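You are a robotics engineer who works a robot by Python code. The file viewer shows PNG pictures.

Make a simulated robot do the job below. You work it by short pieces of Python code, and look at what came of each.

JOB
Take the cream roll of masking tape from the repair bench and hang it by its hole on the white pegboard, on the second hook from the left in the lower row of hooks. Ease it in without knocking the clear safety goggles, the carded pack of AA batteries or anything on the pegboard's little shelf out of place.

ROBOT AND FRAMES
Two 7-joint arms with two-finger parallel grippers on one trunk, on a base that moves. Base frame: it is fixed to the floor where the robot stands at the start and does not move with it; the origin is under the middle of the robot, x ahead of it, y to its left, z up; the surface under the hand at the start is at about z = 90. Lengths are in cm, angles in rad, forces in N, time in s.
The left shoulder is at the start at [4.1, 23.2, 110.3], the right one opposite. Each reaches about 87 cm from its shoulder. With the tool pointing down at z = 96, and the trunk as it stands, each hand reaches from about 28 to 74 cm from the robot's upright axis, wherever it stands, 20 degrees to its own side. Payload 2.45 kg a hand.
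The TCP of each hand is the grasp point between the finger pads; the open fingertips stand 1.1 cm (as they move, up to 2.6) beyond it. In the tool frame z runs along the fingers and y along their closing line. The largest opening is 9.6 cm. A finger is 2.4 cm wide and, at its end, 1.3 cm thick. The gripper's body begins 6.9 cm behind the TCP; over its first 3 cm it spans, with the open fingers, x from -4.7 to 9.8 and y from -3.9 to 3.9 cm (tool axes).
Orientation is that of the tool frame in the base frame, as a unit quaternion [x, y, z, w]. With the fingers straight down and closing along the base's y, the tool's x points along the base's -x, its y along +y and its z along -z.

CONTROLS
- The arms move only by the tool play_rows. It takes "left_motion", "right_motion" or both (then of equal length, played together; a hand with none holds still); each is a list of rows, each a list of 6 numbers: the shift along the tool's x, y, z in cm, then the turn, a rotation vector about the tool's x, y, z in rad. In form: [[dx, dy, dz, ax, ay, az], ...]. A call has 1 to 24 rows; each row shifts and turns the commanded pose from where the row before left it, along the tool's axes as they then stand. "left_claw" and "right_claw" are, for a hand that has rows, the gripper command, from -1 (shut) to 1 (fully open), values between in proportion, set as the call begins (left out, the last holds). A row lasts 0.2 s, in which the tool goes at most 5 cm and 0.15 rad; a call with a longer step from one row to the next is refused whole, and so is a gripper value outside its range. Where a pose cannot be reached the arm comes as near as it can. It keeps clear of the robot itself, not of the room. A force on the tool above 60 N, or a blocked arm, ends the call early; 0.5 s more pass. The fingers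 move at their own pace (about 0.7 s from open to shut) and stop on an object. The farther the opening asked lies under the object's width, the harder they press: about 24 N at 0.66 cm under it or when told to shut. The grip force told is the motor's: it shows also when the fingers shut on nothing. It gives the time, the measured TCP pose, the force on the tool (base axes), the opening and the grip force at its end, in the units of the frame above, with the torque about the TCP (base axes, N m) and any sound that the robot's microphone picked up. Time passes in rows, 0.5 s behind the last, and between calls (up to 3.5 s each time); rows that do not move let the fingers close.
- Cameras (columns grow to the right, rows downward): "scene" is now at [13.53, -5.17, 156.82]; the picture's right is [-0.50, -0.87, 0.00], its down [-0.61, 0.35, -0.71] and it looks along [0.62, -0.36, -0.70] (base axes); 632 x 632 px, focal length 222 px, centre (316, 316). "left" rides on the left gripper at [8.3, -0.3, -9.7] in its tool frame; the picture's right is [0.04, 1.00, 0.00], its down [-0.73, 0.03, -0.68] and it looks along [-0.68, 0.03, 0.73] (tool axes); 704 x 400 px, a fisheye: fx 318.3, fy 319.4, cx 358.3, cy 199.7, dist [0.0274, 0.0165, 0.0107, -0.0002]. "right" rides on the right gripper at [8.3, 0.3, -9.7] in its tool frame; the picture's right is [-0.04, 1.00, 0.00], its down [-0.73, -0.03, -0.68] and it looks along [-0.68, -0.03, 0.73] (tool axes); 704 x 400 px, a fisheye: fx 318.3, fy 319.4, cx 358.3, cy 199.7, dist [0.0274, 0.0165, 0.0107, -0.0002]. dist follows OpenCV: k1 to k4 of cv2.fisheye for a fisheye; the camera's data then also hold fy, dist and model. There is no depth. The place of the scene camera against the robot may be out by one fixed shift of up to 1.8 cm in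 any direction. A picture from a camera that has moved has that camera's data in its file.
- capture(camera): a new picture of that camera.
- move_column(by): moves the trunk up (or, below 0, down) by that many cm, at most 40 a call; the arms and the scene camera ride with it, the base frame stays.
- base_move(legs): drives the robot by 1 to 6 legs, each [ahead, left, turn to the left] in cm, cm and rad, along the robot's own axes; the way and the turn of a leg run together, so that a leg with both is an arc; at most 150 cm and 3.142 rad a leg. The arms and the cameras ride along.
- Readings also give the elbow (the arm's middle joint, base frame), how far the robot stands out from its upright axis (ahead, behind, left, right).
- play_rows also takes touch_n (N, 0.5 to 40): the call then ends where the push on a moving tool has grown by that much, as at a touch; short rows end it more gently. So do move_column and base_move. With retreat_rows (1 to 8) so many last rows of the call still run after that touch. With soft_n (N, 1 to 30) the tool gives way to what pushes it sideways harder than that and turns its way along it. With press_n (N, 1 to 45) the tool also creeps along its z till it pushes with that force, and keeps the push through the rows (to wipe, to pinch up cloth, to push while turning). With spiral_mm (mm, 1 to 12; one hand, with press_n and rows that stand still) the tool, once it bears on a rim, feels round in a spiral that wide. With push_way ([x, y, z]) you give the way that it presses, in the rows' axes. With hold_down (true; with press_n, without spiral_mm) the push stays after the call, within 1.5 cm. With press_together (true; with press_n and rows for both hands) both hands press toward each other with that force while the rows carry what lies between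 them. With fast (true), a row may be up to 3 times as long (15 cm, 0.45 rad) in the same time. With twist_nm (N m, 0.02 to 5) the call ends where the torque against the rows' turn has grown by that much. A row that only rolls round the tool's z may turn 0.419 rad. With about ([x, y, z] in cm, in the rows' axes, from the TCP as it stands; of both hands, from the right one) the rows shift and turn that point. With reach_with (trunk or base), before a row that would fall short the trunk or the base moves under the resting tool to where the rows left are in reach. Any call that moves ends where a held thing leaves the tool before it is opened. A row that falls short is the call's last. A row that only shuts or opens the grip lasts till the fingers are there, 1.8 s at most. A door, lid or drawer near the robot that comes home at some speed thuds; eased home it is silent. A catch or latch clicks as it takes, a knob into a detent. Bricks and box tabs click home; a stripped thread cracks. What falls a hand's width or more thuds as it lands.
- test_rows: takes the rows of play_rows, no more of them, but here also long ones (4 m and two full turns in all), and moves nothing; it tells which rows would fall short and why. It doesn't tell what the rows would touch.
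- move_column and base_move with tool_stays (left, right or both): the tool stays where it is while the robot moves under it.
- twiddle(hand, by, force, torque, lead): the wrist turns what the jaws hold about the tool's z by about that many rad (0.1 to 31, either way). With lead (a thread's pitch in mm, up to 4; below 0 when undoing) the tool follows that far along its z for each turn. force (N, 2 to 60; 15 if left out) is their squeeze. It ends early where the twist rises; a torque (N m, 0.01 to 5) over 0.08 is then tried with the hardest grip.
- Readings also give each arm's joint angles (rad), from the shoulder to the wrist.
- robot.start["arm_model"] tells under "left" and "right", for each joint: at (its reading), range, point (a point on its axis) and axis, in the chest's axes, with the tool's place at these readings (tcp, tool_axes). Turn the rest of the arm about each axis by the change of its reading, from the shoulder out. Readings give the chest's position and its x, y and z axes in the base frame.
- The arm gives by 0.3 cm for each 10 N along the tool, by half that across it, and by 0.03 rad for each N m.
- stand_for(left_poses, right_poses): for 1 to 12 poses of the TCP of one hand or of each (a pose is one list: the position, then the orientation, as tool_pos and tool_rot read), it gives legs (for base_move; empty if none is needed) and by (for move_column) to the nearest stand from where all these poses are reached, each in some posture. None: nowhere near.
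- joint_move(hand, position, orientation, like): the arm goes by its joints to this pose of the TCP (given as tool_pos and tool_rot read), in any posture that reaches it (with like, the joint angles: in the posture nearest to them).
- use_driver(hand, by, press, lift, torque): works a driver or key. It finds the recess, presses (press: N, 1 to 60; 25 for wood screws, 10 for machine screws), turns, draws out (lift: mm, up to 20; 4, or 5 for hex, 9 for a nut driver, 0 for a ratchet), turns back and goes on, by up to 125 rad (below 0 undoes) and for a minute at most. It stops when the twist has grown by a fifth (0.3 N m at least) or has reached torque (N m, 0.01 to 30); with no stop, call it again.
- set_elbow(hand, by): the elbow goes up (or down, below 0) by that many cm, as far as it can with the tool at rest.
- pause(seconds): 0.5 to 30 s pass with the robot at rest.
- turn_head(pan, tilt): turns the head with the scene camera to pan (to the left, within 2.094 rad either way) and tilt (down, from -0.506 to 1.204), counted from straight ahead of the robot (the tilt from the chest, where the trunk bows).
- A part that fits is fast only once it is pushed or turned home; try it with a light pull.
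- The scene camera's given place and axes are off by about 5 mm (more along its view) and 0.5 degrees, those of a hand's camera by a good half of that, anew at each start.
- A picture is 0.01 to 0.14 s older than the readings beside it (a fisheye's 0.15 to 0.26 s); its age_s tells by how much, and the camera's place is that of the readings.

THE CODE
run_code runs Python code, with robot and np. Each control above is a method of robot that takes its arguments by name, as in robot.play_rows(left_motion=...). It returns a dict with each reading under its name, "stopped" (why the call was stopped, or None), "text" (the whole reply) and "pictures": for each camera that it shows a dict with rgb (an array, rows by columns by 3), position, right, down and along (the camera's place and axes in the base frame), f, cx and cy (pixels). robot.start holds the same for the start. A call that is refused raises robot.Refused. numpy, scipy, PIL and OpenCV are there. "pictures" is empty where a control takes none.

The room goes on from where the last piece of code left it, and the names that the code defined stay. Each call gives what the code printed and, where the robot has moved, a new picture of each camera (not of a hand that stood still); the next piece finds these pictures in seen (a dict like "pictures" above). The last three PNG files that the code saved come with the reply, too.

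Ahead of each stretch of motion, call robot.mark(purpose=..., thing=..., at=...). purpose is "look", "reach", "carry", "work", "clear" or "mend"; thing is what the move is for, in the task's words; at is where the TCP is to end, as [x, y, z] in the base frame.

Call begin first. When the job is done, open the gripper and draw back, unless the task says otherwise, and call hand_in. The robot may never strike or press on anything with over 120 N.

Request:
begin()

```text
The code runs in /workdir/runs/start0.
time: 0.0
left_tool_pos: [38.27, 2.45, 115.07]
left_tool_rot: [-0.001, 1.0, 0.0, 0.0]
left_force: [0.0, -0.5, -0.6]
left_ft_torque: [0.01, 0.0, -0.02]
left_finger_gap: 9.59
left_finger_force: 0.1
left_joint angles: [2.051, 0.337, -1.239, 1.754, -1.112, 1.923, -1.58]
left_elbow: [34.6, 31.87, 123.47]
right_tool_pos: [38.38, -35.5, 99.68]
right_tool_rot: [0.0, 1.0, 0.0, -0.001]
right_force: [0.6, 0.2, -0.9]
right_ft_torque: [-0.03, 0.0, 0.0]
right_finger_gap: 9.63
right_finger_force: 0.1
right_joint angles: [1.253, 1.236, -0.735, 2.131, -1.452, 2.011, -2.278]
right_elbow: [17.12, -55.06, 107.19]
trunk travel left (down, up): [-27.2, 29.5]
robot x, y, heading: [0.15, -0.11, 0.003]
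stands out: [44.4, 27.5, 38.4, 63.0]
chest position: [2.47, -0.26, 110.35]
chest axes: [[0.9944, 0.0002, -0.1057], [0.0, 1.0, 0.0021], [0.1057, -0.0021, 0.9944]]
head pan, tilt: [-0.52, 0.771]
at 0 s; pictures: scene, right, left
```

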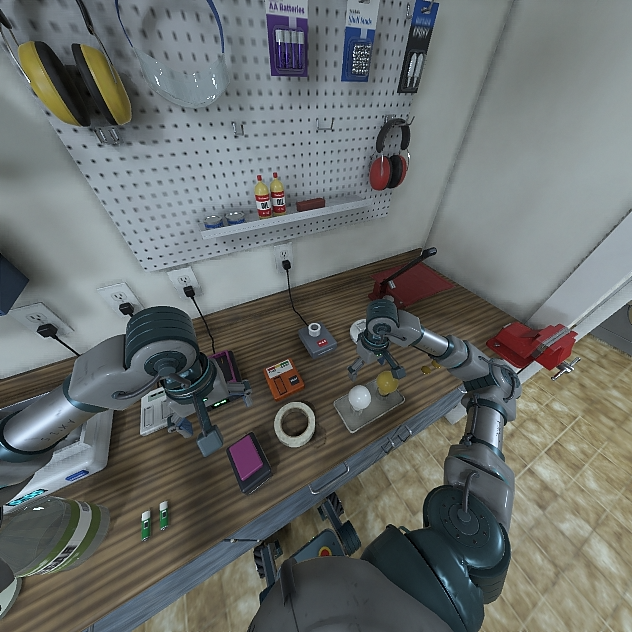

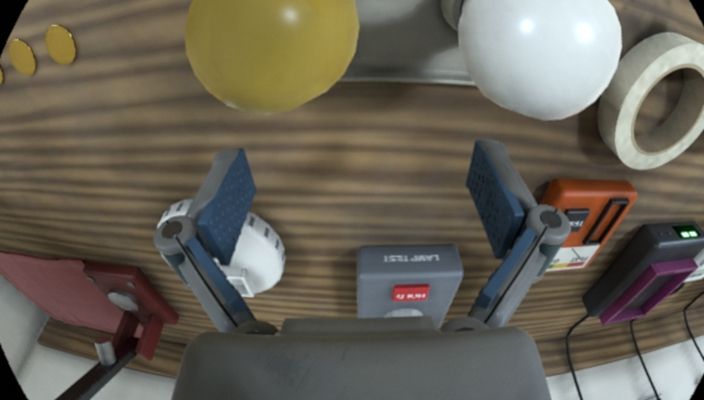

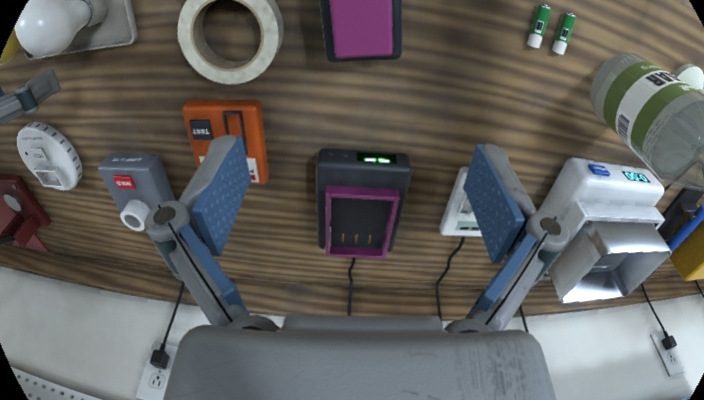

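```python
import numpy as np, cv2
from PIL import Image
from scipy.spatial.transform import Rotation as R
S=robot.start
print(S.keys())
for k,p in S['pictures'].items():
    print(k,{a:(b if a!='rgb' else b.shape) for a,b in p.items()})
print(S['arm_model'])
def crop(p,x0,y0,x1,y1,s,name,grid=True):
    im=p['rgb'][y0:y1,x0:x1]
    im=cv2.resize(im,None,fx=s,fy=s,interpolation=cv2.INTER_CUBIC)
    im=np.ascontiguousarray(im)
    if grid:
        st=10 if s>=6 else 20
        for x in range((x0//st+1)*st,x1,st):
            X=int((x-x0+.5)*s); cv2.line(im,(X,0),(X,8),(255,0,0),1); cv2.putText(im,str(x),(X-12,20),0,0.35,(255,0,0),1)
        for y in range((y0//st+1)*st,y1,st):
            Y=int((y-y0+.5)*s); cv2.line(im,(0,Y),(8,Y),(255,0,0),1); cv2.putText(im,str(y),(10,Y+4),0,0.35,(255,0,0),1)
    Image.fromarray(im).save(name)
P0=S['pictures']
crop(P0['scene'],80,80,440,280,3,'a.png')
crop(P0['scene'],210,340,370,500,6,'b.png')
```

```text
dict_keys(['stopped', 'text', 'time', 'left_tool_pos', 'left_tool_rot', 'left_force', 'left_ft_torque', 'left_finger_gap', 'left_finger_force', 'left_joint angles', 'left_elbow', 'right_tool_pos', 'right_tool_rot', 'right_force', 'right_ft_torque', 'right_finger_gap', 'right_finger_force', 'right_joint angles', 'right_elbow', 'trunk travel left (down, up)', 'robot x, y, heading', 'stands out', 'chest position', 'chest axes', 'head pan, tilt', 'pictures', 'arm_model'])
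scene {'position': array([ 13.53,  -5.17, 156.82]), 'right': array([-4.976e-01, -8.674e-01,  1.000e-04]), 'down': array([-0.6076,  0.3485, -0.7137]), 'along': array([ 0.6191, -0.3552, -0.7004]), 'f': 222.1, 'cx': 316.0, 'cy': 316.0, 'age_s': 0.045, 'rgb': (632, 632, 3)}
right {'position': array([ 30.09, -35.1 , 109.51]), 'right': array([4.000e-02, 9.992e-01, 4.000e-04]), 'down': array([ 0.7351, -0.0297,  0.6774]), 'along': array([ 0.6769, -0.0269, -0.7356]), 'f': 318.3, 'cx': 358.3, 'cy': 199.7, 'fy': 319.4, 'dist': array([ 0.0274,  0.0165,  0.0107, -0.0002]), 'model': 'fisheye', 'age_s': 0.238, 'rgb': (400, 704, 3)}
left {'position': array([ 29.92,   2.17, 124.64]), 'right': array([-4.080e-02,  9.992e-01,  6.000e-04]), 'down': array([0.733 , 0.0296, 0.6796]), 'along': array([ 0.679 ,  0.0282, -0.7335]), 'f': 318.3, 'cx': 358.3, 'cy': 199.7, 'fy': 319.4, 'dist': array([ 0.0274,  0.0165,  0.0107, -0.0002]), 'model': 'fisheye', 'age_s': 0.185, 'rgb': (400, 704, 3)}
{'left': {'at': [2.05129, 0.33755, -1.23936, 1.75371, -1.11212, 1.92405, -1.58022], 'range': [[-1.15192, 2.96706], [-0.40143, 2.56563], [-2.56563, 2.56563], [0.03491, 2.51327], [-2.86234, 2.86234], [-2.00713, 2.00713], [-3.00197, 3.00197]], 'point': [[1.56, 16.37, 0.06], [1.56, 23.47, 0.04], [10.16, 26.89, 4.56], [30.6, 32.15, 16.43], [32.88, 23.15, 21.51], [32.26, 2.97, 29.02], [32.87, 2.95, 23.55]], 'axis': [[-0.0002, -1.0, 0.0021], [-0.4657, 0.002, 0.8849], [-0.8351, -0.3319, -0.4388], [0.5357, -0.3088, -0.786], [0.0287, 0.9369, -0.3485], [0.9939, 0.0104, 0.1099], [-0.1099, 0.0038, 0.9939]], 'slides': [False, False, False, False, False, False, False], 'tcp': [34.53, 2.89, 8.49], 'tool_axes': [[-0.9939, -0.0009, -0.1099], [-0.0005, 1.0, -0.0039], [0.1099, -0.0038, -0.9939]]}, 'right': {'at': [1.2528, 1.23569,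 -0.73513, 2.13157, -1.45299, 2.01062, -2.27783], 'range': [[-1.15192, 2.96706], [-0.40143, 2.56563], [-2.56563, 2.56563], [0.03491, 2.51327], [-2.86234, 2.86234], [-2.00713, 2.00713], [-3.00197, 3.00197]], 'point': [[1.55, -15.91, 0.13], [1.55, -23.01, 0.14], [4.77, -32.73, -0.89], [14.81, -54.75, -1.73], [22.41, -49.84, 3.75], [34.0, -34.97, 14.18], [34.6, -34.99, 8.71]], 'axis': [[-0.0002, -1.0, 0.0021], [-0.309, -0.0019, -0.9511], [0.3125, -0.9447, -0.0996], [-0.4591, -0.242, 0.8548], [0.5381, 0.6899, 0.4843], [-0.756, 0.6491, -0.0847], [0.1082, -0.0038, -0.9941]], 'slides': [False, False, False, False, False, False, False], 'tcp': [36.24, -35.05, -6.36], 'tool_axes': [[-0.9941, -0.0006, -0.1082], [-0.0002, 1.0, -0.0038], [0.1082, -0.0038, -0.9941]]}}
at 0 s; pictures: a.png, b.png
```

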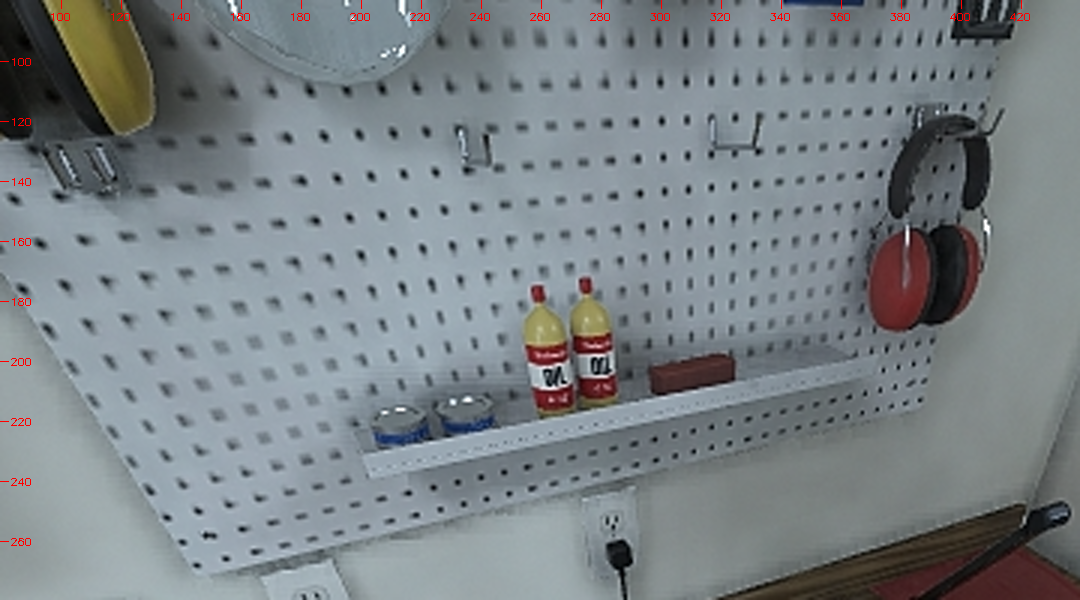

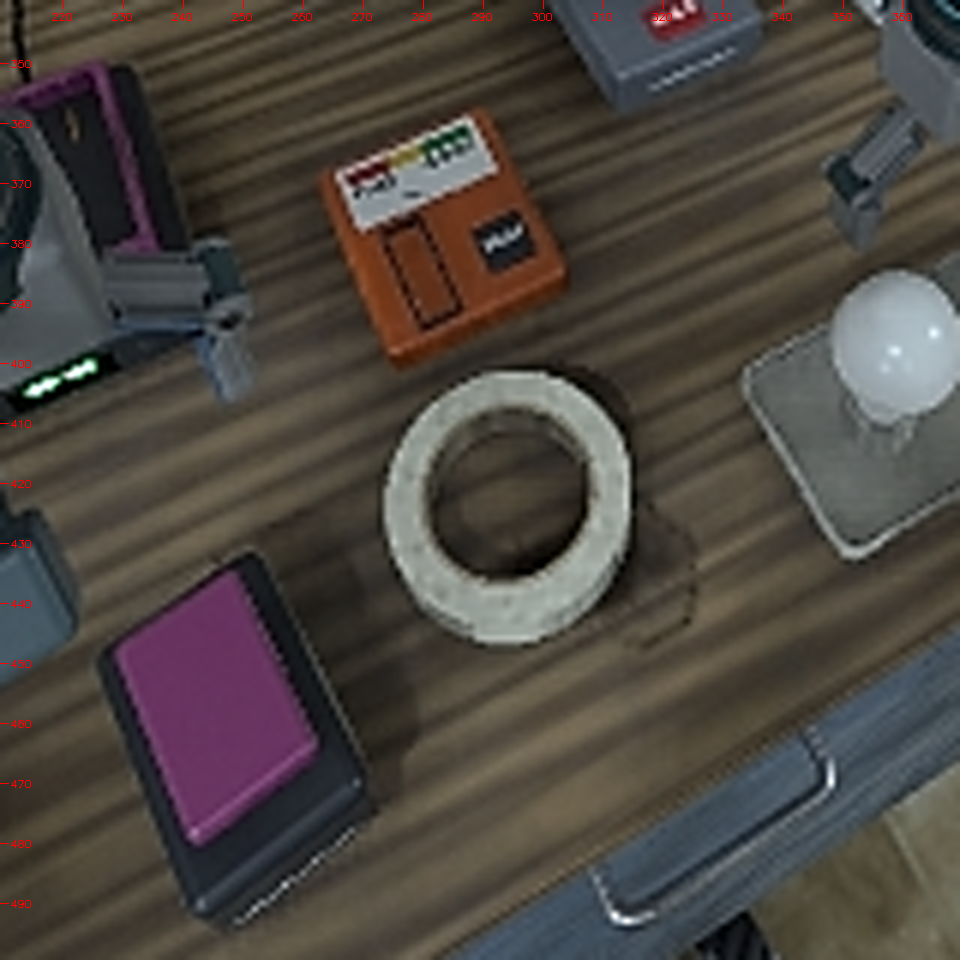

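```python
def ray(p,u,v):
    if p.get('model')=='fisheye':
        K=np.array([[p['f'],0,p['cx']],[0,p['fy'],p['cy']],[0,0,1.]])
        xd=(u-p['cx'])/p['f']; yd=(v-p['cy'])/p['fy']; rd=np.hypot(xd,yd); th=rd
        k=p['dist']
        for i in range(20):
            f=th*(1+k[0]*th**2+k[1]*th**4+k[2]*th**6+k[3]*th**8)-rd
            df=1+3*k[0]*th**2+5*k[1]*th**4+7*k[2]*th**6+9*k[3]*th**8
            th-=f/df
        s=np.sin(th)/max(rd,1e-9)
        c=np.array([xd*s,yd*s,np.cos(th)])
    else:
        c=np.array([(u-p['cx'])/p['f'],(v-p['cy'])/p['f'],1.])
    d=c[0]*np.array(p['right'])+c[1]*np.array(p['down'])+c[2]*np.array(p['along'])
    return np.array(p['position'],float),d/np.linalg.norm(d)
def proj(p,X):
    X=np.atleast_2d(np.array(X,float))-p['position']
    x=X@p['right'];y=X@p['down'];z=X@p['along']
    if p.get('model')=='fisheye':
        r=np.hypot(x,y);th=np.arctan2(r,z);k=p['dist']
        td=th*(1+k[0]*th**2+k[1]*th**4+k[2]*th**6+k[3]*th**8)
        return np.c_[p['cx']+p['f']*td*x/r,p['cy']+p['fy']*td*y/r]
    return np.c_[p['cx']+p['f']*x/z,p['cy']+p['f']*y/z]
def hit(p,u,v,ax,val):
    o,d=ray(p,u,v); return o+d*(val-o[ax])/d[ax]
def tri(obs):
    A=np.zeros((3,3));b=np.zeros(3);rs=[ray(*o) for o in obs]
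    for o,d in rs:
        M=np.eye(3)-np.outer(d,d);A+=M;b+=M@o
    X=np.linalg.solve(A,b)
    return X,[float(np.linalg.norm(np.cross(X-o,d))) for o,d in rs]
np.set_printoptions(precision=2,suppress=True)
sc=P0['scene']
print('tape',tri([(sc,294.5,424),(P0['left'],229,33),(P0['right'],672,108)]))
for uv in [(273.5,424),(315,420),(295,401),(294,446.5)]: print(hit(sc,*uv,2,93))
print('wall/bench')
for uv in [(10,378),(240,304),(330,276),(420,248)]: print(hit(sc,*uv,2,90))
print('front edge')
for uv in [(100,618),(300,490),(440,400)]: print(hit(sc,*uv,2,90))
crop(P0['left'],150,0,330,120,6,'a.png')
crop(P0['right'],560,10,704,190,6,'b.png')
crop(sc,0,0,280,180,4,'c.png')
```

```text
tape (array([ 37.09, -11.18,  92.  ]), [0.603553586915087, 0.3208841288376745, 0.37574416885022915])
[39.05 -6.37 93.  ]
[ 34.31 -16.77  93.  ]
[ 41.96 -14.34  93.  ]
[31.28 -8.85 93.  ]
wall/bench
[97.82 64.43 90.  ]
[ 96.54 -12.97  90.  ]
[ 94.99 -60.4   90.  ]
[  92.87 -125.55   90.  ]
front edge
[24.6  33.31 90.  ]
[23.02 -6.21 90.  ]
[ 21.21 -53.91  90.  ]
at 0 s; pictures: a.png, b.png, c.png
```

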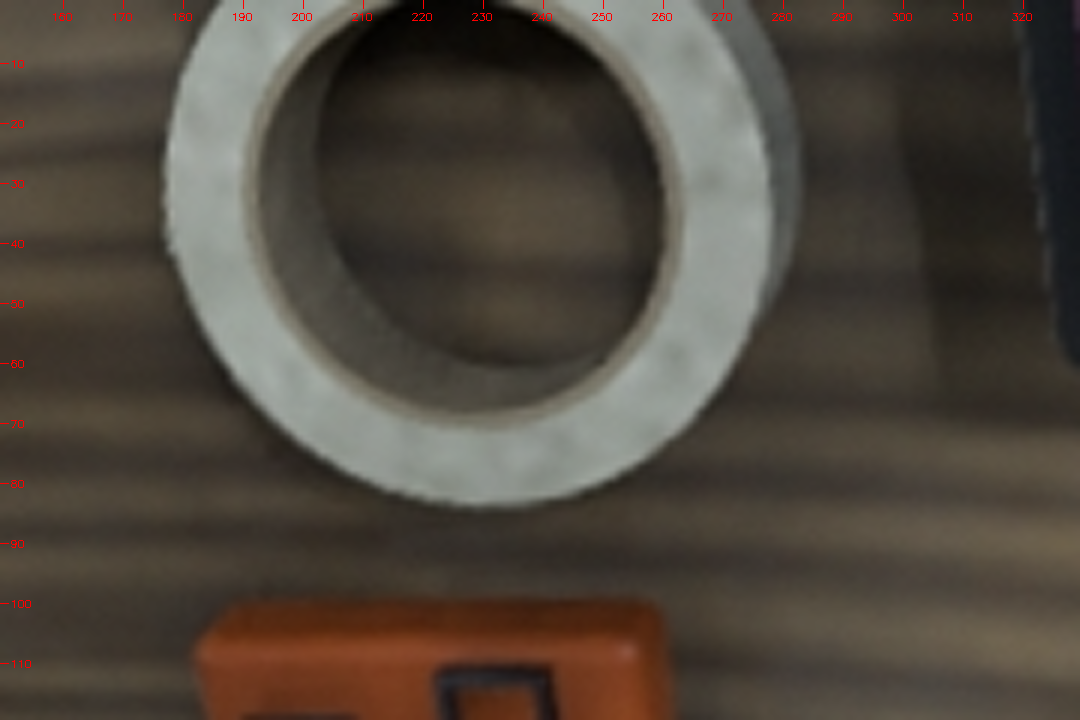

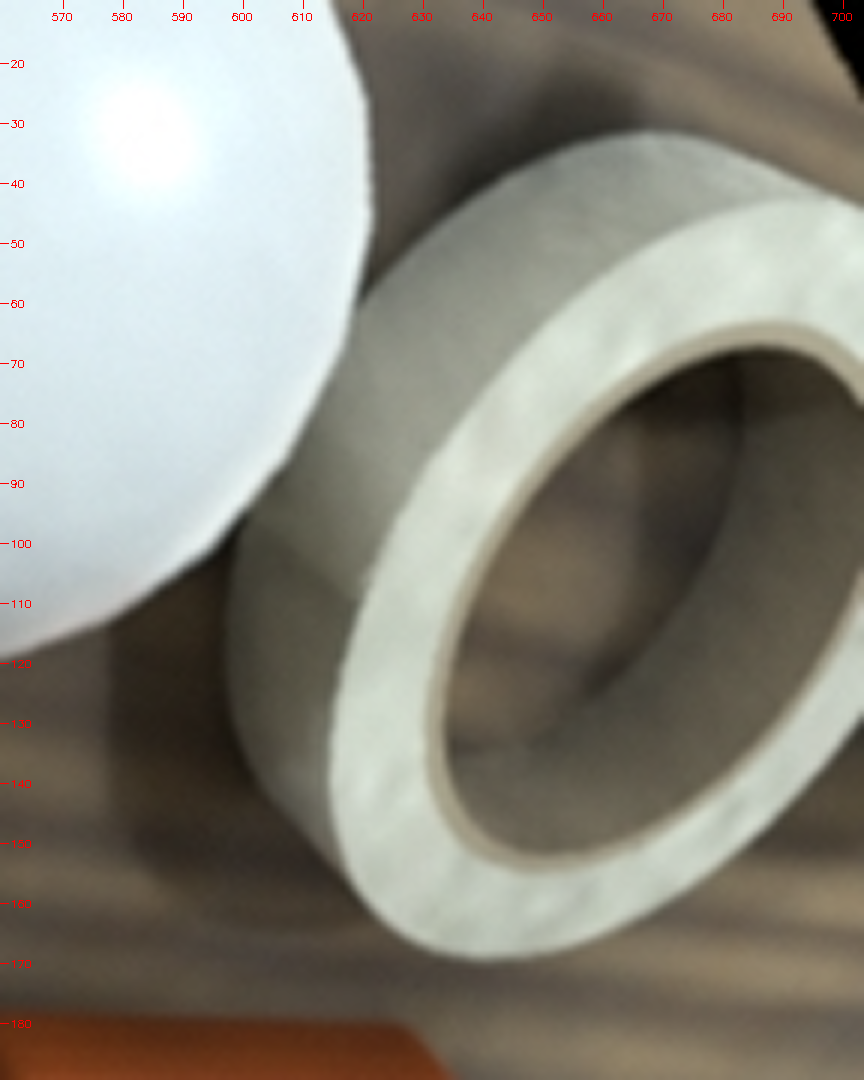

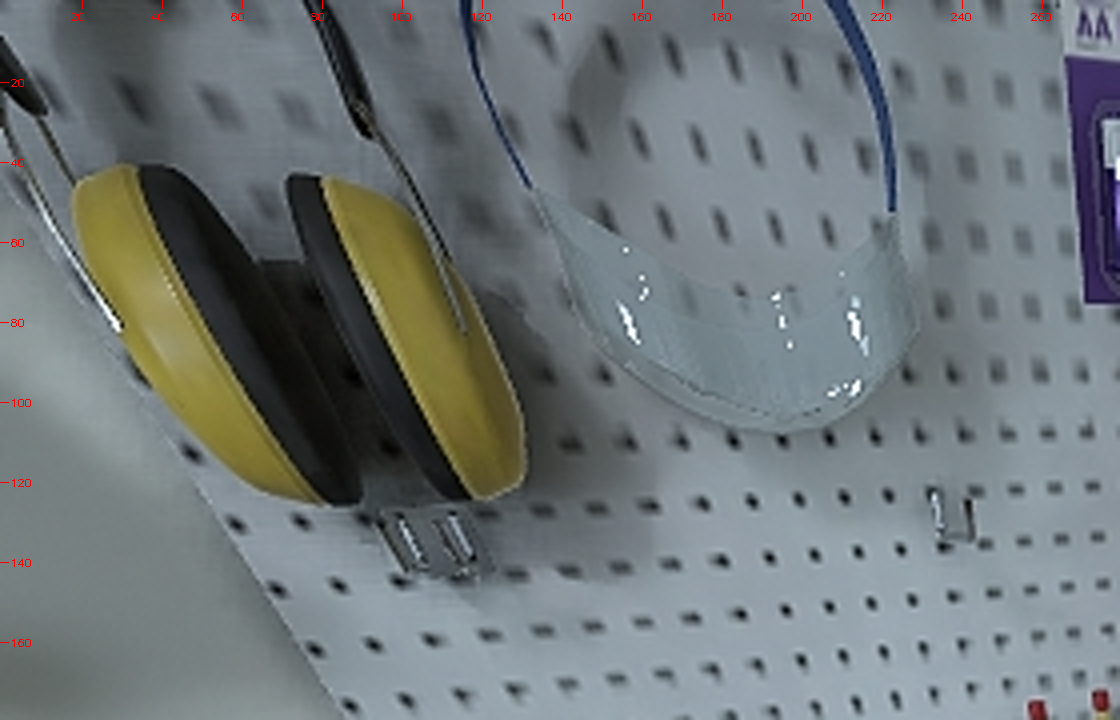

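```python
from scipy.optimize import least_squares
def c2p(x0,y0,s,pts): return [((X/s)+x0-.5,(Y/s)+y0-.5) for X,Y in pts]
L=P0['left'];Rr=P0['right']
obs={ # (pic, which radius, which height, points)
 'Lot':(L,0,0,c2p(150,0,6,[(217,2),(180,85),(164,200),(185,300),(250,405),(350,478),(490,508),(620,475),(715,395),(762,290),(770,190),(745,90),(690,5)])),
 'Lit':(L,1,0,c2p(150,0,6,[(390,8),(300,75),(259,190),(285,300),(370,385),(480,413),(580,385),(645,310),(667,210),(635,95),(540,15)])),
 'Lib':(L,1,1,c2p(150,0,6,[(330,80),(318,160),(345,260),(420,335),(530,367),(595,357)])),
 'Lob':(L,0,1,c2p(150,0,6,[(740,5),(785,80),(803,175),(790,260)])),
 'Rot':(Rr,0,0,c2p(560,10,6,[(800,198),(680,228),(550,315),(430,460),(360,600),(329,760),(360,895),(490,962),(630,920),(760,825),(860,725)])),
 'Rit':(Rr,1,0,c2p(560,10,6,[(765,346),(650,385),(540,485),(470,610),(444,730),(470,825),(550,857),(680,805),(790,695),(860,575),(850,390)])),
 'Rob':(Rr,0,1,c2p(560,10,6,[(650,130),(550,152),(450,215),(370,295),(245,520),(226,640),(240,740)])),
 'Rib':(Rr,1,1,c2p(560,10,6,[(743,400),(735,490),(690,595),(610,685),(520,740),(460,750)])),
}
def res(q,keys=obs):
    cx,cy,ro,ri,zt,zb=q;out=[]
    for k in keys:
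        p,r,h,pts=obs[k]
        for u,v in pts:
            X=hit(p,u,v,2,[zt,zb][h]); out.append(np.hypot(X[0]-cx,X[1]-cy)-[ro,ri][r])
    return np.array(out)
f=least_squares(res,[37,-11,5.7,3.8,93,90]);print(f.x,np.std(f.fun))
obs['Sot']=(sc,0,0,c2p(210,340,6,[(515,370),(430,400),(384,500),(420,597),(505,635),(595,580),(632,480),(595,403)]))
for z in [93,93.6]:
    pts=np.array([hit(sc,u,v,2,z) for u,v in obs['Sot'][3]])
    g=least_squares(lambda q:np.hypot(pts[:,0]-q[0],pts[:,1]-q[1])-q[2],[37,-11,5]);print('scene',z,g.x)
    for k in ['Lot','Lit','Rot','Rit']:
        pts=np.array([hit(obs[k][0],u,v,2,z) for u,v in obs[k][3]])
        g=least_squares(lambda q:np.hypot(pts[:,0]-q[0],pts[:,1]-q[1])-q[2],[37,-11,5]);print(k,z,g.x)
print('white bulb',tri([(sc,359.5,397),(L,42,25),(Rr,539,42)]))
print('yellow bulb',tri([(sc,387,382),(Rr,272,30)]))
crop(sc,200,90,350,200,8,'a.png')
crop(sc,230,460,400,620,5,'b.png')
```

```text
[ 37.56 -11.19   5.62   3.74  92.34  89.87] 0.12747608477925168
scene 93 [ 36.88 -11.56   5.74]
Lot 93 [ 37.24 -10.95   5.53]
Lit 93 [ 37.22 -10.86   3.7 ]
Rot 93 [ 37.43 -12.17   5.4 ]
Rit 93 [ 37.44 -12.18   3.6 ]
scene 93.6 [ 36.66 -11.5    5.68]
Lot 93.6 [ 37.1  -10.7    5.42]
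Lit 93.6 [ 37.08 -10.62   3.63]
Rot 93.6 [ 37.17 -13.01   5.2 ]
Rit 93.6 [ 37.18 -13.01   3.47]
white bulb (array([ 32.1 , -28.96,  98.72]), [0.5107736153171748, 0.23973266508474764, 0.5280333605547186])
yellow bulb (array([ 31.4 , -37.82, 100.24]), [0.5583990617990359, 0.5583990617990363])
at 0 s; pictures: a.png, b.png
```

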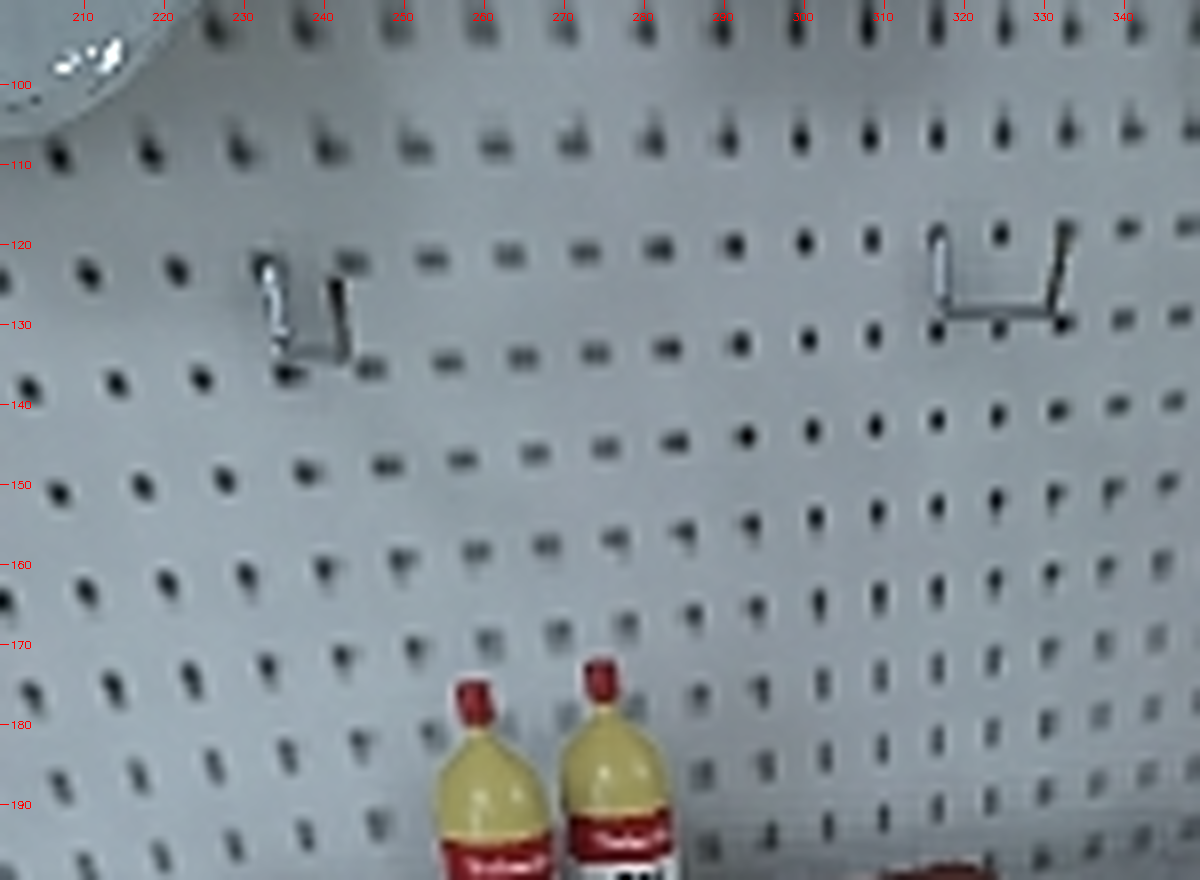

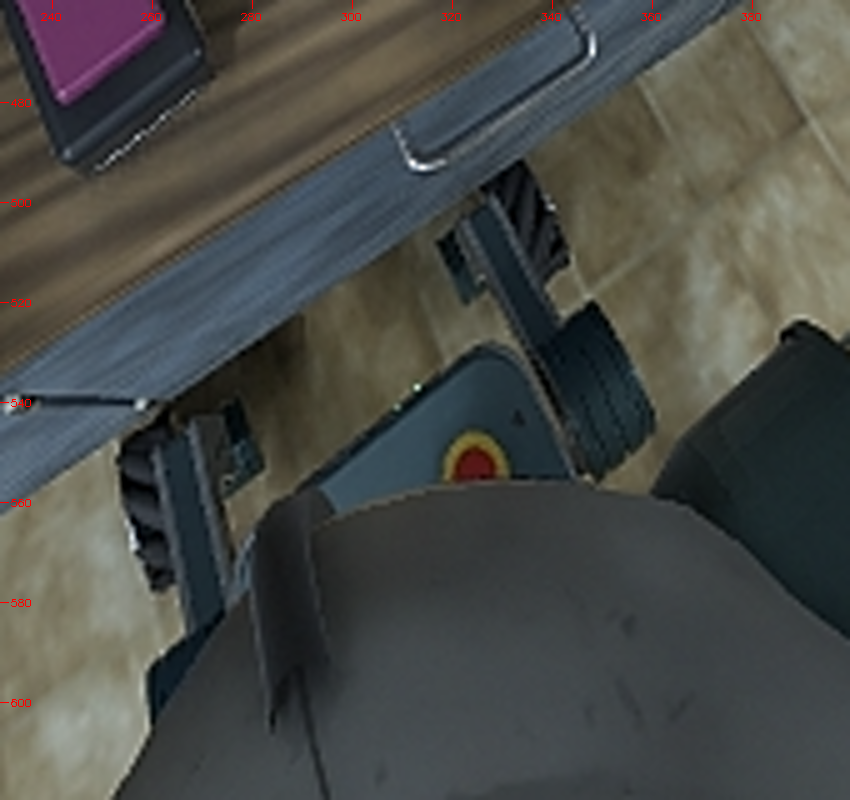

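```python
# hole grid: (col to the right of hook's top hole, row below it)
H={(-2,0):(89,274),(-1,0):(177,270),(2,0):(432,259),(5,0):(659,249),(6,0):(734,245),(7,0):(805,242),(8,0):(872,239),(10,0):(1001,234),(12,0):(1127,227),
(-2,-1):(60,157),(-1,-1):(151,155),(7,-1):(802,139),(8,-1):(870,137),(9,-1):(937,135),
(-3,1):(29,389),(-2,1):(116,384),(-1,1):(201,379),(6,1):(740,344),(7,1):(808,339),(8,1):(874,335),
(-3,2):(59,493),(-2,2):(143,486),(6,2):(746,436),(9,2):(937,420),(-3,3):(87,592),(-1,3):(247,576),(7,3):(816,518),(10,3):(996,499),(-3,4):(112,688),(8,4):(879,597),(11,4):(1051,573)}
keys=list(H);pp=np.array(c2p(200,90,8,[H[k] for k in keys]));kk=np.array(keys,float)
def grid(q,kk,pitch=2.54):
    x,y,z,a=q
    e=np.array([np.sin(a),-np.cos(a),0])
    return np.array([x,y,z])+kk[:,:1]*pitch*e+kk[:,1:]*pitch*np.array([0,0,-1])
g=least_squares(lambda q:(proj(sc,grid(q,kk))-pp).ravel(),[94,-26,151,0]);print(g.x,g.x[3],np.std(g.fun))
B0=g.x[:3];a=g.x[3];nrm=np.array([np.cos(a),np.sin(a),0]);lat=np.array([-np.sin(a),np.cos(a),0])
def hitp(p,u,v,P,n):
    o,d=ray(p,u,v);return o+d*((P-o)@n)/(d@n)
for nm,P,pts in [('h2',B0,[(268,265),(283,350),(343,356),(335,278)]),('h3',B0-lat*9*2.54,[(940,235),(945,312),(1050,311),(1064,232)])]:
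    print(nm,[hitp(sc,u,v,P,lat) for u,v in c2p(200,90,8,pts)])
print('bottle top',hitp(sc,259,174,B0-3*nrm,nrm),hitp(sc,275,171.5,B0-3*nrm,nrm))
print('goggles',hitp(sc,195,107,B0-3*nrm,nrm),hitp(sc,228,82,B0-3*nrm,nrm))
print('batt',hitp(sc,270,75,B0-3*nrm,nrm),hitp(sc,308,76,B0-3*nrm,nrm))
qd=[0,1,0,0]
Rf=R.from_matrix(np.c_[[0,0,-1],lat,nrm]);print(Rf.as_quat())
hang=list(B0-3*nrm-4.7*lat+[0,0,-2])+list(Rf.as_quat())
print(hang)
print(robot.stand_for(right_poses=[hang]))
print(robot.stand_for(right_poses=[[37.5,-15.9,91.5]+qd,hang]))
print(robot.stand_for(right_poses=[[37.5,-15.9,91.5]+qd]))
```

```text
[ 84.44 -22.91 152.67  -0.02] -0.02277049223031888 0.3230717738566829
h2 [array([ 84.27, -22.91, 152.63]), array([ 84.51, -22.91, 150.64]), array([ 77.32, -22.75, 151.07]), array([ 76.67, -22.73, 152.76])]
h3 [array([ 83.74, -45.76, 152.75]), array([ 83.36, -45.75, 150.76]), array([ 76.37, -45.59, 151.25]), array([ 75.7 , -45.58, 153.18])]
bottle top [ 81.36 -26.4  142.23] [ 81.26 -30.99 142.37]
goggles [ 81.62 -14.98 155.48] [ 81.44 -22.83 159.22]
batt [ 81.23 -32.3  160.45] [ 81.01 -41.72 160.51]
[ 0.01  0.71 -0.01  0.71]
[np.float64(81.33563231442062), np.float64(-27.540742158416904), np.float64(150.67074295205018), np.float64(0.008050410810030991), np.float64(0.707060952737308), np.float64(-0.008050410810030991), np.float64(0.707060952737308)]
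{'stopped': None, 'text': 'legs: [[-7.5, -7.5, 0.0], [0.0, 0.0, 1.047]]\nby: 20.0', 'legs': [[-7.5, -7.5, 0.0], [0.0, 0.0, 1.047]], 'by': 20.0, 'pictures': {}}
{'stopped': None, 'text': 'legs: [[-7.5, -7.5, 0.0], [0.0, 0.0, 1.047]]\nby: 20.0', 'legs': [[-7.5, -7.5, 0.0], [0.0, 0.0, 1.047]], 'by': 20.0, 'pictures': {}}
{'stopped': None, 'text': 'legs: []\nby: 0.0', 'legs': [], 'by': 0.0, 'pictures': {}}
at 0 s; pictures: scene
```

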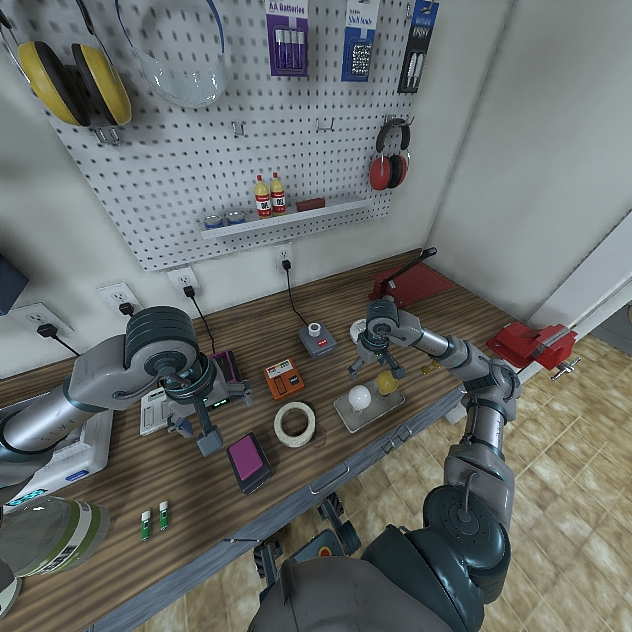

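```python
crop(L,0,260,200,400,6,'a.png')
crop(sc,130,210,330,310,6,'b.png')
print(tri([(sc,286.5,264.5),(L,160,357)]))
print(tri([(sc,47,330),(L,668,342)]))
for uv in [(0,266),(100,291),(300,316),(420,318),(600,310),(700,294)]: print(hit(L,*uv,2,89.9))
```

```text
(array([ 88.18, -34.18, 108.46]), [0.024731193134656968, 0.024731193134634386])
(array([ 51.68,  23.12, 125.12]), [7.042336953718527, 7.042336953718541])
[  97.89 -118.03   89.9 ]
[100.88 -69.58  89.9 ]
[101.03  -9.09  89.9 ]
[101.07  20.33  89.9 ]
[106.26  81.66  89.9 ]
[108.15 143.3   89.9 ]
at 0 s; pictures: a.png, b.png
```

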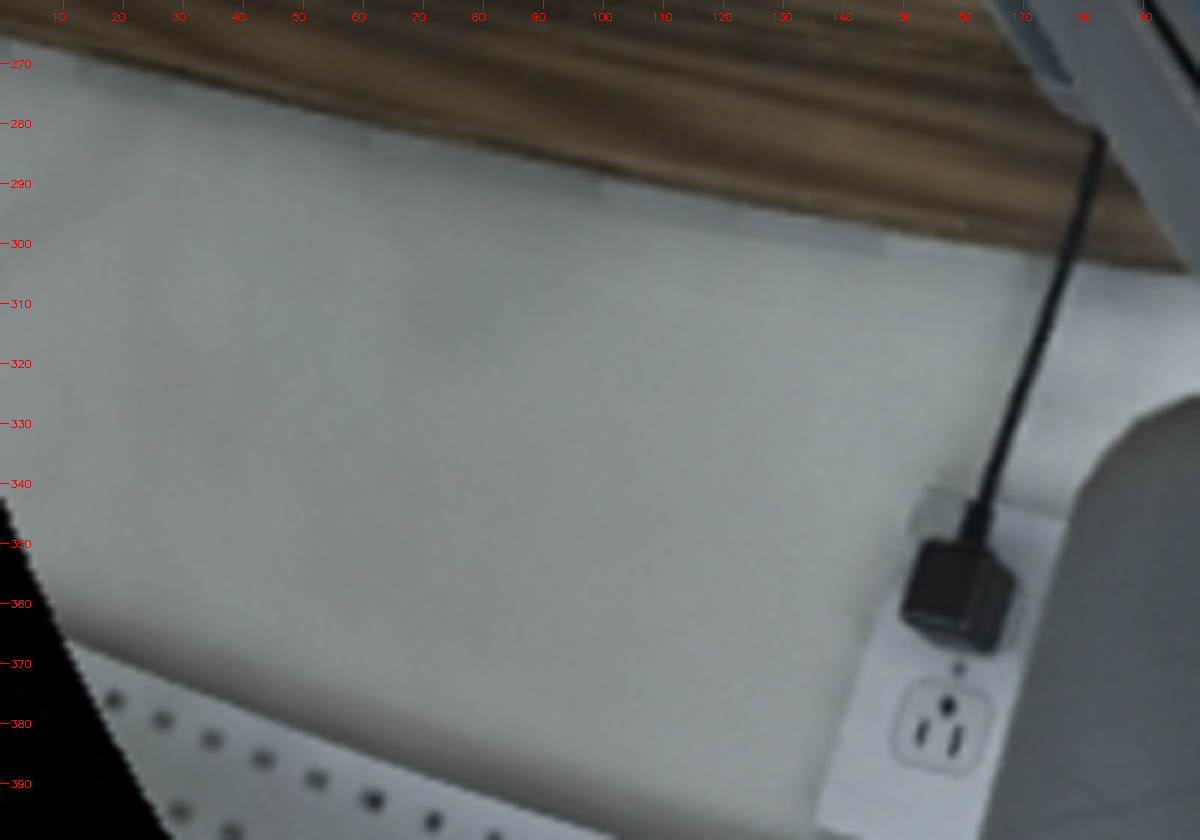

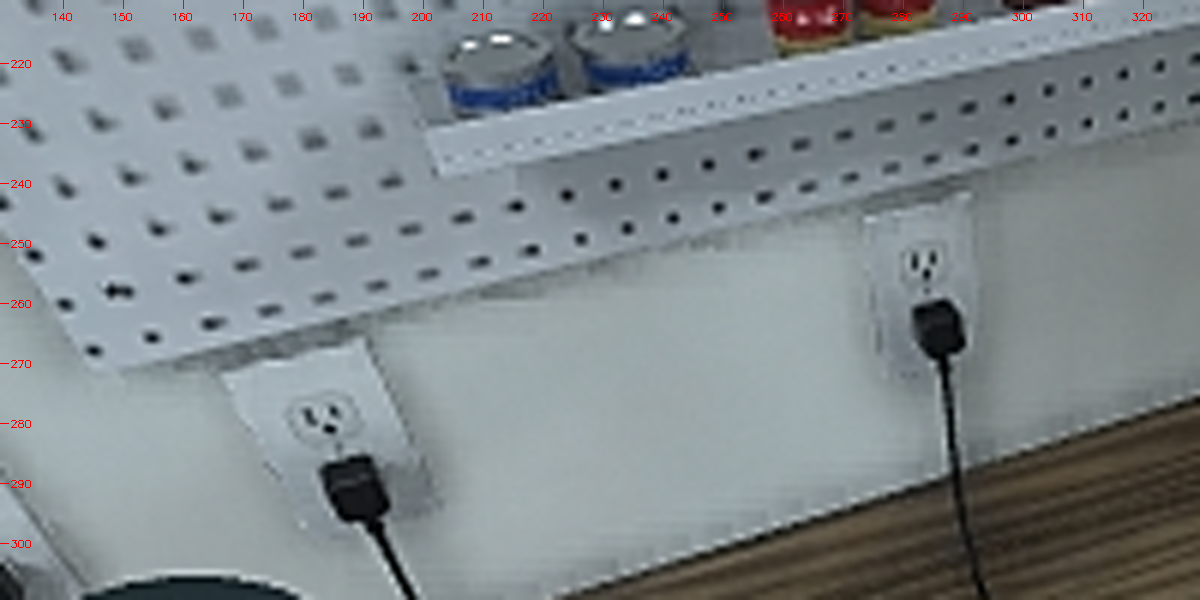

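```python
AM=S['arm_model']
def fk(hand,q,chest=None):
    m=AM[hand];Rm=np.eye(3);t=np.zeros(3);pts=[]
    for i in range(7):
        p=np.array(m['point'][i]);ax=np.array(m['axis'][i]);ax=ax/np.linalg.norm(ax)
        pts.append(Rm@p+t)
        Ri=R.from_rotvec(ax*(q[i]-m['at'][i])).as_matrix()
        t=t+Rm@(p-Ri@p);Rm=Rm@Ri
    tcp=Rm@np.array(m['tcp'])+t;Rt=Rm@np.array(m['tool_axes']).T
    cp,ca=chest if chest else (np.array(S['chest position']),np.array(S['chest axes']).T)
    return cp+ca@tcp,ca@Rt,np.array([cp+ca@p for p in pts])
print(fk('right',S['right_joint angles']))
def ik(hand,pos,Rt,q0,chest=None,w=0.05):
    lo,hi=np.array(AM[hand]['range']).T
    def r(q):
        p,Rm,_=fk(hand,q,chest)
        return np.r_[p-pos,30*R.from_matrix(Rm@Rt.T).as_rotvec(),w*(q-q0)]
    s=least_squares(r,np.clip(q0,lo+1e-3,hi-1e-3),bounds=(lo,hi))
    return s.x,np.linalg.norm(s.fun[:6])
q0=np.array(S['right_joint angles'])
Rd=R.from_quat(qd)
qg,e=ik('right',np.array([37.5,-15.9,91.5]),Rd.as_matrix(),q0);print('grasp',qg,e)
for up in [10,20,29]:
    ch=(np.array(S['chest position'])+[0,0,up],np.array(S['chest axes']).T)
    q,e=ik('right',np.array([79,-27.5,150.5]),Rf.as_matrix(),qg,ch);print(up,q,e)
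for x in [70,75,79]:
    print(x,robot.stand_for(right_poses=[[x,-27.5,150.5]+list(Rf.as_quat())])['text'])
    print(x,'left',robot.stand_for(left_poses=[[x,-18.2,150.5]+list(Rf.as_quat())])['text'])
def rows_between(poses):
    out=[]
    for (p0,r0),(p1,r1) in zip(poses[:-1],poses[1:]):
        out.append([float(x) for x in np.r_[r0.inv().apply(np.array(p1)-np.array(p0)),(r0.inv()*r1).as_rotvec()]])
    return out
cur=(np.array(S['right_tool_pos']),R.from_quat(S['right_tool_rot']))
print(robot.test_rows(right_motion=rows_between([cur,([39,-33,108],Rd),([37.5,-15.9,104],Rd),([37.5,-15.9,91.5],Rd),([38,-16,105],Rd),([62,-27,140],Rf),([70,-27.5,150.5],Rf),([79,-27.5,150.5],Rf)]))['text'])
```

```text
(array([ 37.82, -35.3 , 100.13]), array([[-1., -0.,  0.],
       [-0.,  1., -0.],
       [-0., -0., -1.]]), array([[  4.03, -16.17, 110.28],
       [  4.03, -23.27, 110.28],
       [  7.12, -32.99, 108.89],
       [ 17.01, -55.01, 106.96],
       [ 25.15, -50.11, 111.61],
       [ 37.78, -35.28, 120.8 ],
       [ 37.8 , -35.28, 115.29]]))
grasp [ 1.22  0.72 -0.99  2.24 -1.68  1.98 -1.75] 0.00010997223460359337
10 [ 2.01  0.45 -1.14  0.88 -2.42  0.77 -2.58] 0.0005179895936539905
20 [ 1.78  0.58 -1.09  1.19 -2.65  0.79 -2.36] 0.0002999914603573006
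29 [ 1.58  0.65 -1.07  1.34 -2.84  0.76 -2.2 ] 0.0002779775930743358
70 legs: []
by: 20.0
70 left legs: [[-7.5, -15.0, 0.0], [0.0, 0.0, -0.524]]
by: 20.0
75 legs: []
by: 20.0
75 left legs: [[-7.5, 0.0, 0.0], [0.0, 0.0, -1.047]]
by: 20.0
79 legs: [[-7.5, 0.0, 0.0], [0.0, 0.0, 1.047]]
by: 20.0
79 left legs: [[-7.5, -7.5, 0.0], [0.0, 0.0, -1.047]]
by: 20.0
right hand would fall short: row 7 (row 7: joint 7 at its end (1 is at the shoulder); short by 2.0 cm and 0.0 rad; the last pose is in reach with the trunk moved by 15.0 cm; with reach_with the robot looks for a place from which the rows are in reach)
at 0 s; pictures: scene
```

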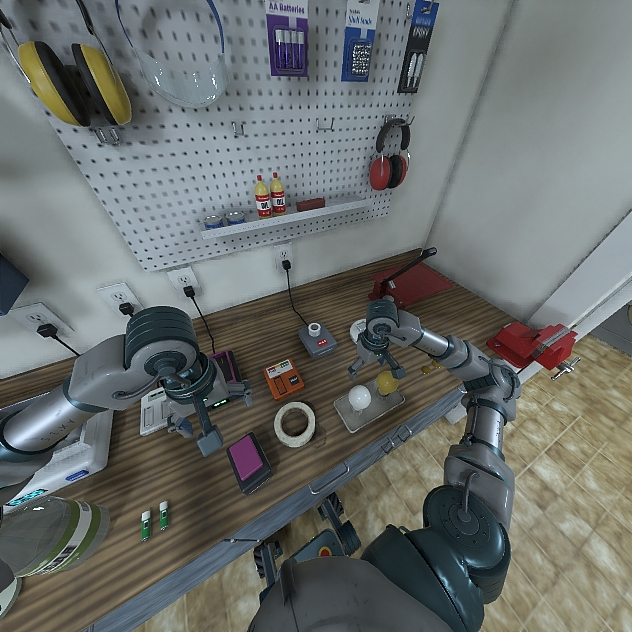

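```python
from scipy.interpolate import PchipInterpolator
from scipy.spatial.transform import Slerp
last=S
def pose(r=None):
    r=r or last
    return (np.array(r['right_tool_pos'],float),R.from_quat(r['right_tool_rot']))
def path(wps,n,ease=0.6):
    P=np.array([w[0] for w in wps],float);r0=wps[0][1]
    V=np.array([(r0.inv()*w[1]).as_rotvec() for w in wps])
    d=np.r_[0,np.cumsum(np.maximum(np.linalg.norm(np.diff(P,axis=0),axis=1),33*np.linalg.norm(np.diff(V,axis=0),axis=1)))]
    t=np.linspace(0,1,n+1);s=(t-ease*np.sin(2*np.pi*t)/(2*np.pi))*d[-1]
    return [(p,r0*R.from_rotvec(v)) for p,v in zip(PchipInterpolator(d,P)(s),PchipInterpolator(d,V)(s))]
def claw(g): return g/9.6*2-1
def show(r):
    print({k:r[k] for k in ['stopped','time','right_tool_pos','right_tool_rot','right_force','right_ft_torque','right_finger_gap','right_finger_force','right_joint angles','right_elbow','chest position']})
G=np.array([37.5,-15.9,92.8])
robot.mark(purpose='reach',thing='cream roll of masking tape',at=G.tolist())
rows=rows_between(path([pose(),([39,-28,102],Rd),([38.2,-19,101],Rd),([37.5,-15.9,97.3],Rd)],9))
print(np.array(rows))
last=robot.play_rows(right_motion=rows,right_claw=claw(4.6));show(last)
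```

```text
[[-0.16  1.02 -0.51  0.   -0.    0.  ]
 [-0.2   1.62 -0.72  0.   -0.    0.  ]
 [-0.2   2.55 -0.82  0.   -0.    0.  ]
 [-0.04  3.44 -0.25  0.   -0.    0.  ]
 [ 0.3   4.07  0.3   0.    0.    0.  ]
 [ 0.41  3.34  0.56  0.    0.    0.  ]
 [ 0.33  1.94  1.2   0.    0.    0.  ]
 [ 0.26  1.05  1.54  0.    0.    0.  ]
 [ 0.17  0.59  1.08  0.    0.    0.  ]]
{'stopped': None, 'time': 2.9, 'right_tool_pos': [37.59, -15.81, 97.66], 'right_tool_rot': [0.0, 1.0, 0.0, 0.0], 'right_force': [0.0, -0.2, 1.6], 'right_ft_torque': [-0.01, -0.02, -0.03], 'right_finger_gap': 4.57, 'right_finger_force': 0.0, 'right_joint angles': [1.744, 0.81, -1.375, 2.224, -1.384, 1.738, -1.709], 'right_elbow': [29.78, -45.89, 112.83], 'chest position': [2.51, -0.18, 110.45]}
at 3 s; pictures: scene, right
```

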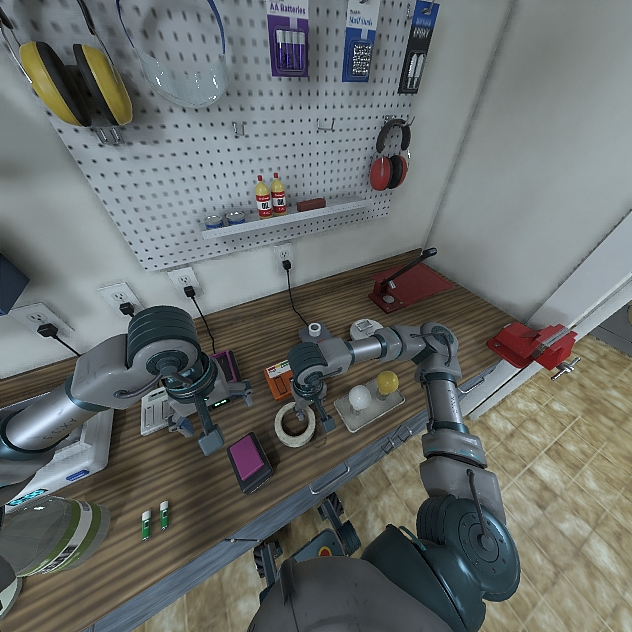

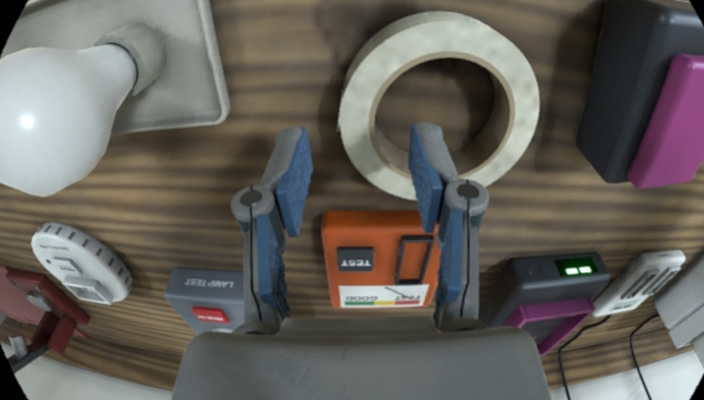

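```python
P1=dict(seen)
def overlay(p,curves,box,s,name):
    x0,y0,x1,y1=box
    crop(p,x0,y0,x1,y1,s,name);im=np.array(Image.open(name))
    for X,c in curves:
        for u,v in proj(p,X): cv2.circle(im,(int((u-x0+.5)*s),int((v-y0+.5)*s)),2,c,-1)
    Image.fromarray(im).save(name)
th=np.linspace(0,2*np.pi,60)
def circ(c,r,e1=(1,0,0),e2=(0,1,0)): return np.array(c)+r*np.outer(np.cos(th),e1)+r*np.outer(np.sin(th),e2)
tp=pose()[0]
overlay(P1['right'],[(circ([37.56,-11.19,92.34],5.62),(255,0,0)),(circ([37.56,-11.19,92.34],3.74),(255,0,0)),(circ([37.56,-11.19,89.87],3.74),(0,255,0)),
 (np.array([tp+[dx,dy,-dz] for dx in(-1.2,1.2) for dy in(-2.29,2.29) for dz in (0,1,2,2.5)]),(255,255,0))],(220,0,560,250),3,'a.png')
```

```text
at 3 s; pictures: a.png
```

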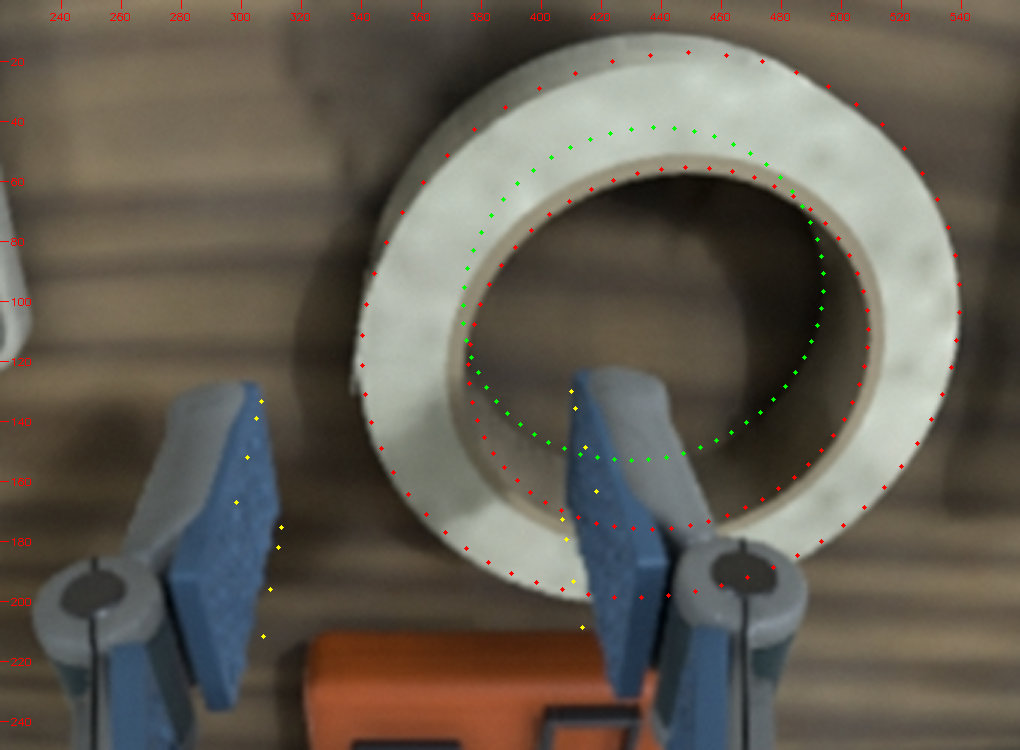

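```python
rows=rows_between(path([pose(),([37.58,-15.9,92.95],Rd)],5))
last=robot.play_rows(right_motion=rows);show(last)
if last['stopped'] is None and abs(last['right_force'][2])<6:
    last=robot.play_rows(right_motion=[[0]*6],right_claw=-1);show(last)
```

```text
{'stopped': None, 'time': 4.2, 'right_tool_pos': [37.32, -15.82, 92.78], 'right_tool_rot': [0.0, 1.0, -0.001, 0.0], 'right_force': [-0.2, 0.3, -0.4], 'right_ft_torque': [-0.02, -0.02, 0.01], 'right_finger_gap': 4.57, 'right_finger_force': 0.1, 'right_joint angles': [1.649, 0.827, -1.429, 2.26, -1.506, 1.679, -1.707], 'right_elbow': [29.63, -46.48, 110.05], 'chest position': [2.51, -0.18, 110.44]}
{'stopped': None, 'time': 5.0, 'right_tool_pos': [37.33, -15.78, 92.8], 'right_tool_rot': [0.0, 1.0, 0.0, -0.001], 'right_force': [-0.6, 0.8, 0.6], 'right_ft_torque': [-0.07, -0.05, -0.01], 'right_finger_gap': 1.87, 'right_finger_force': 23.7, 'right_joint angles': [1.649, 0.826, -1.428, 2.258, -1.504, 1.679, -1.707], 'right_elbow': [29.63, -46.48, 110.05], 'chest position': [2.52, -0.18, 110.44]}
at 5 s; pictures: scene, right
```

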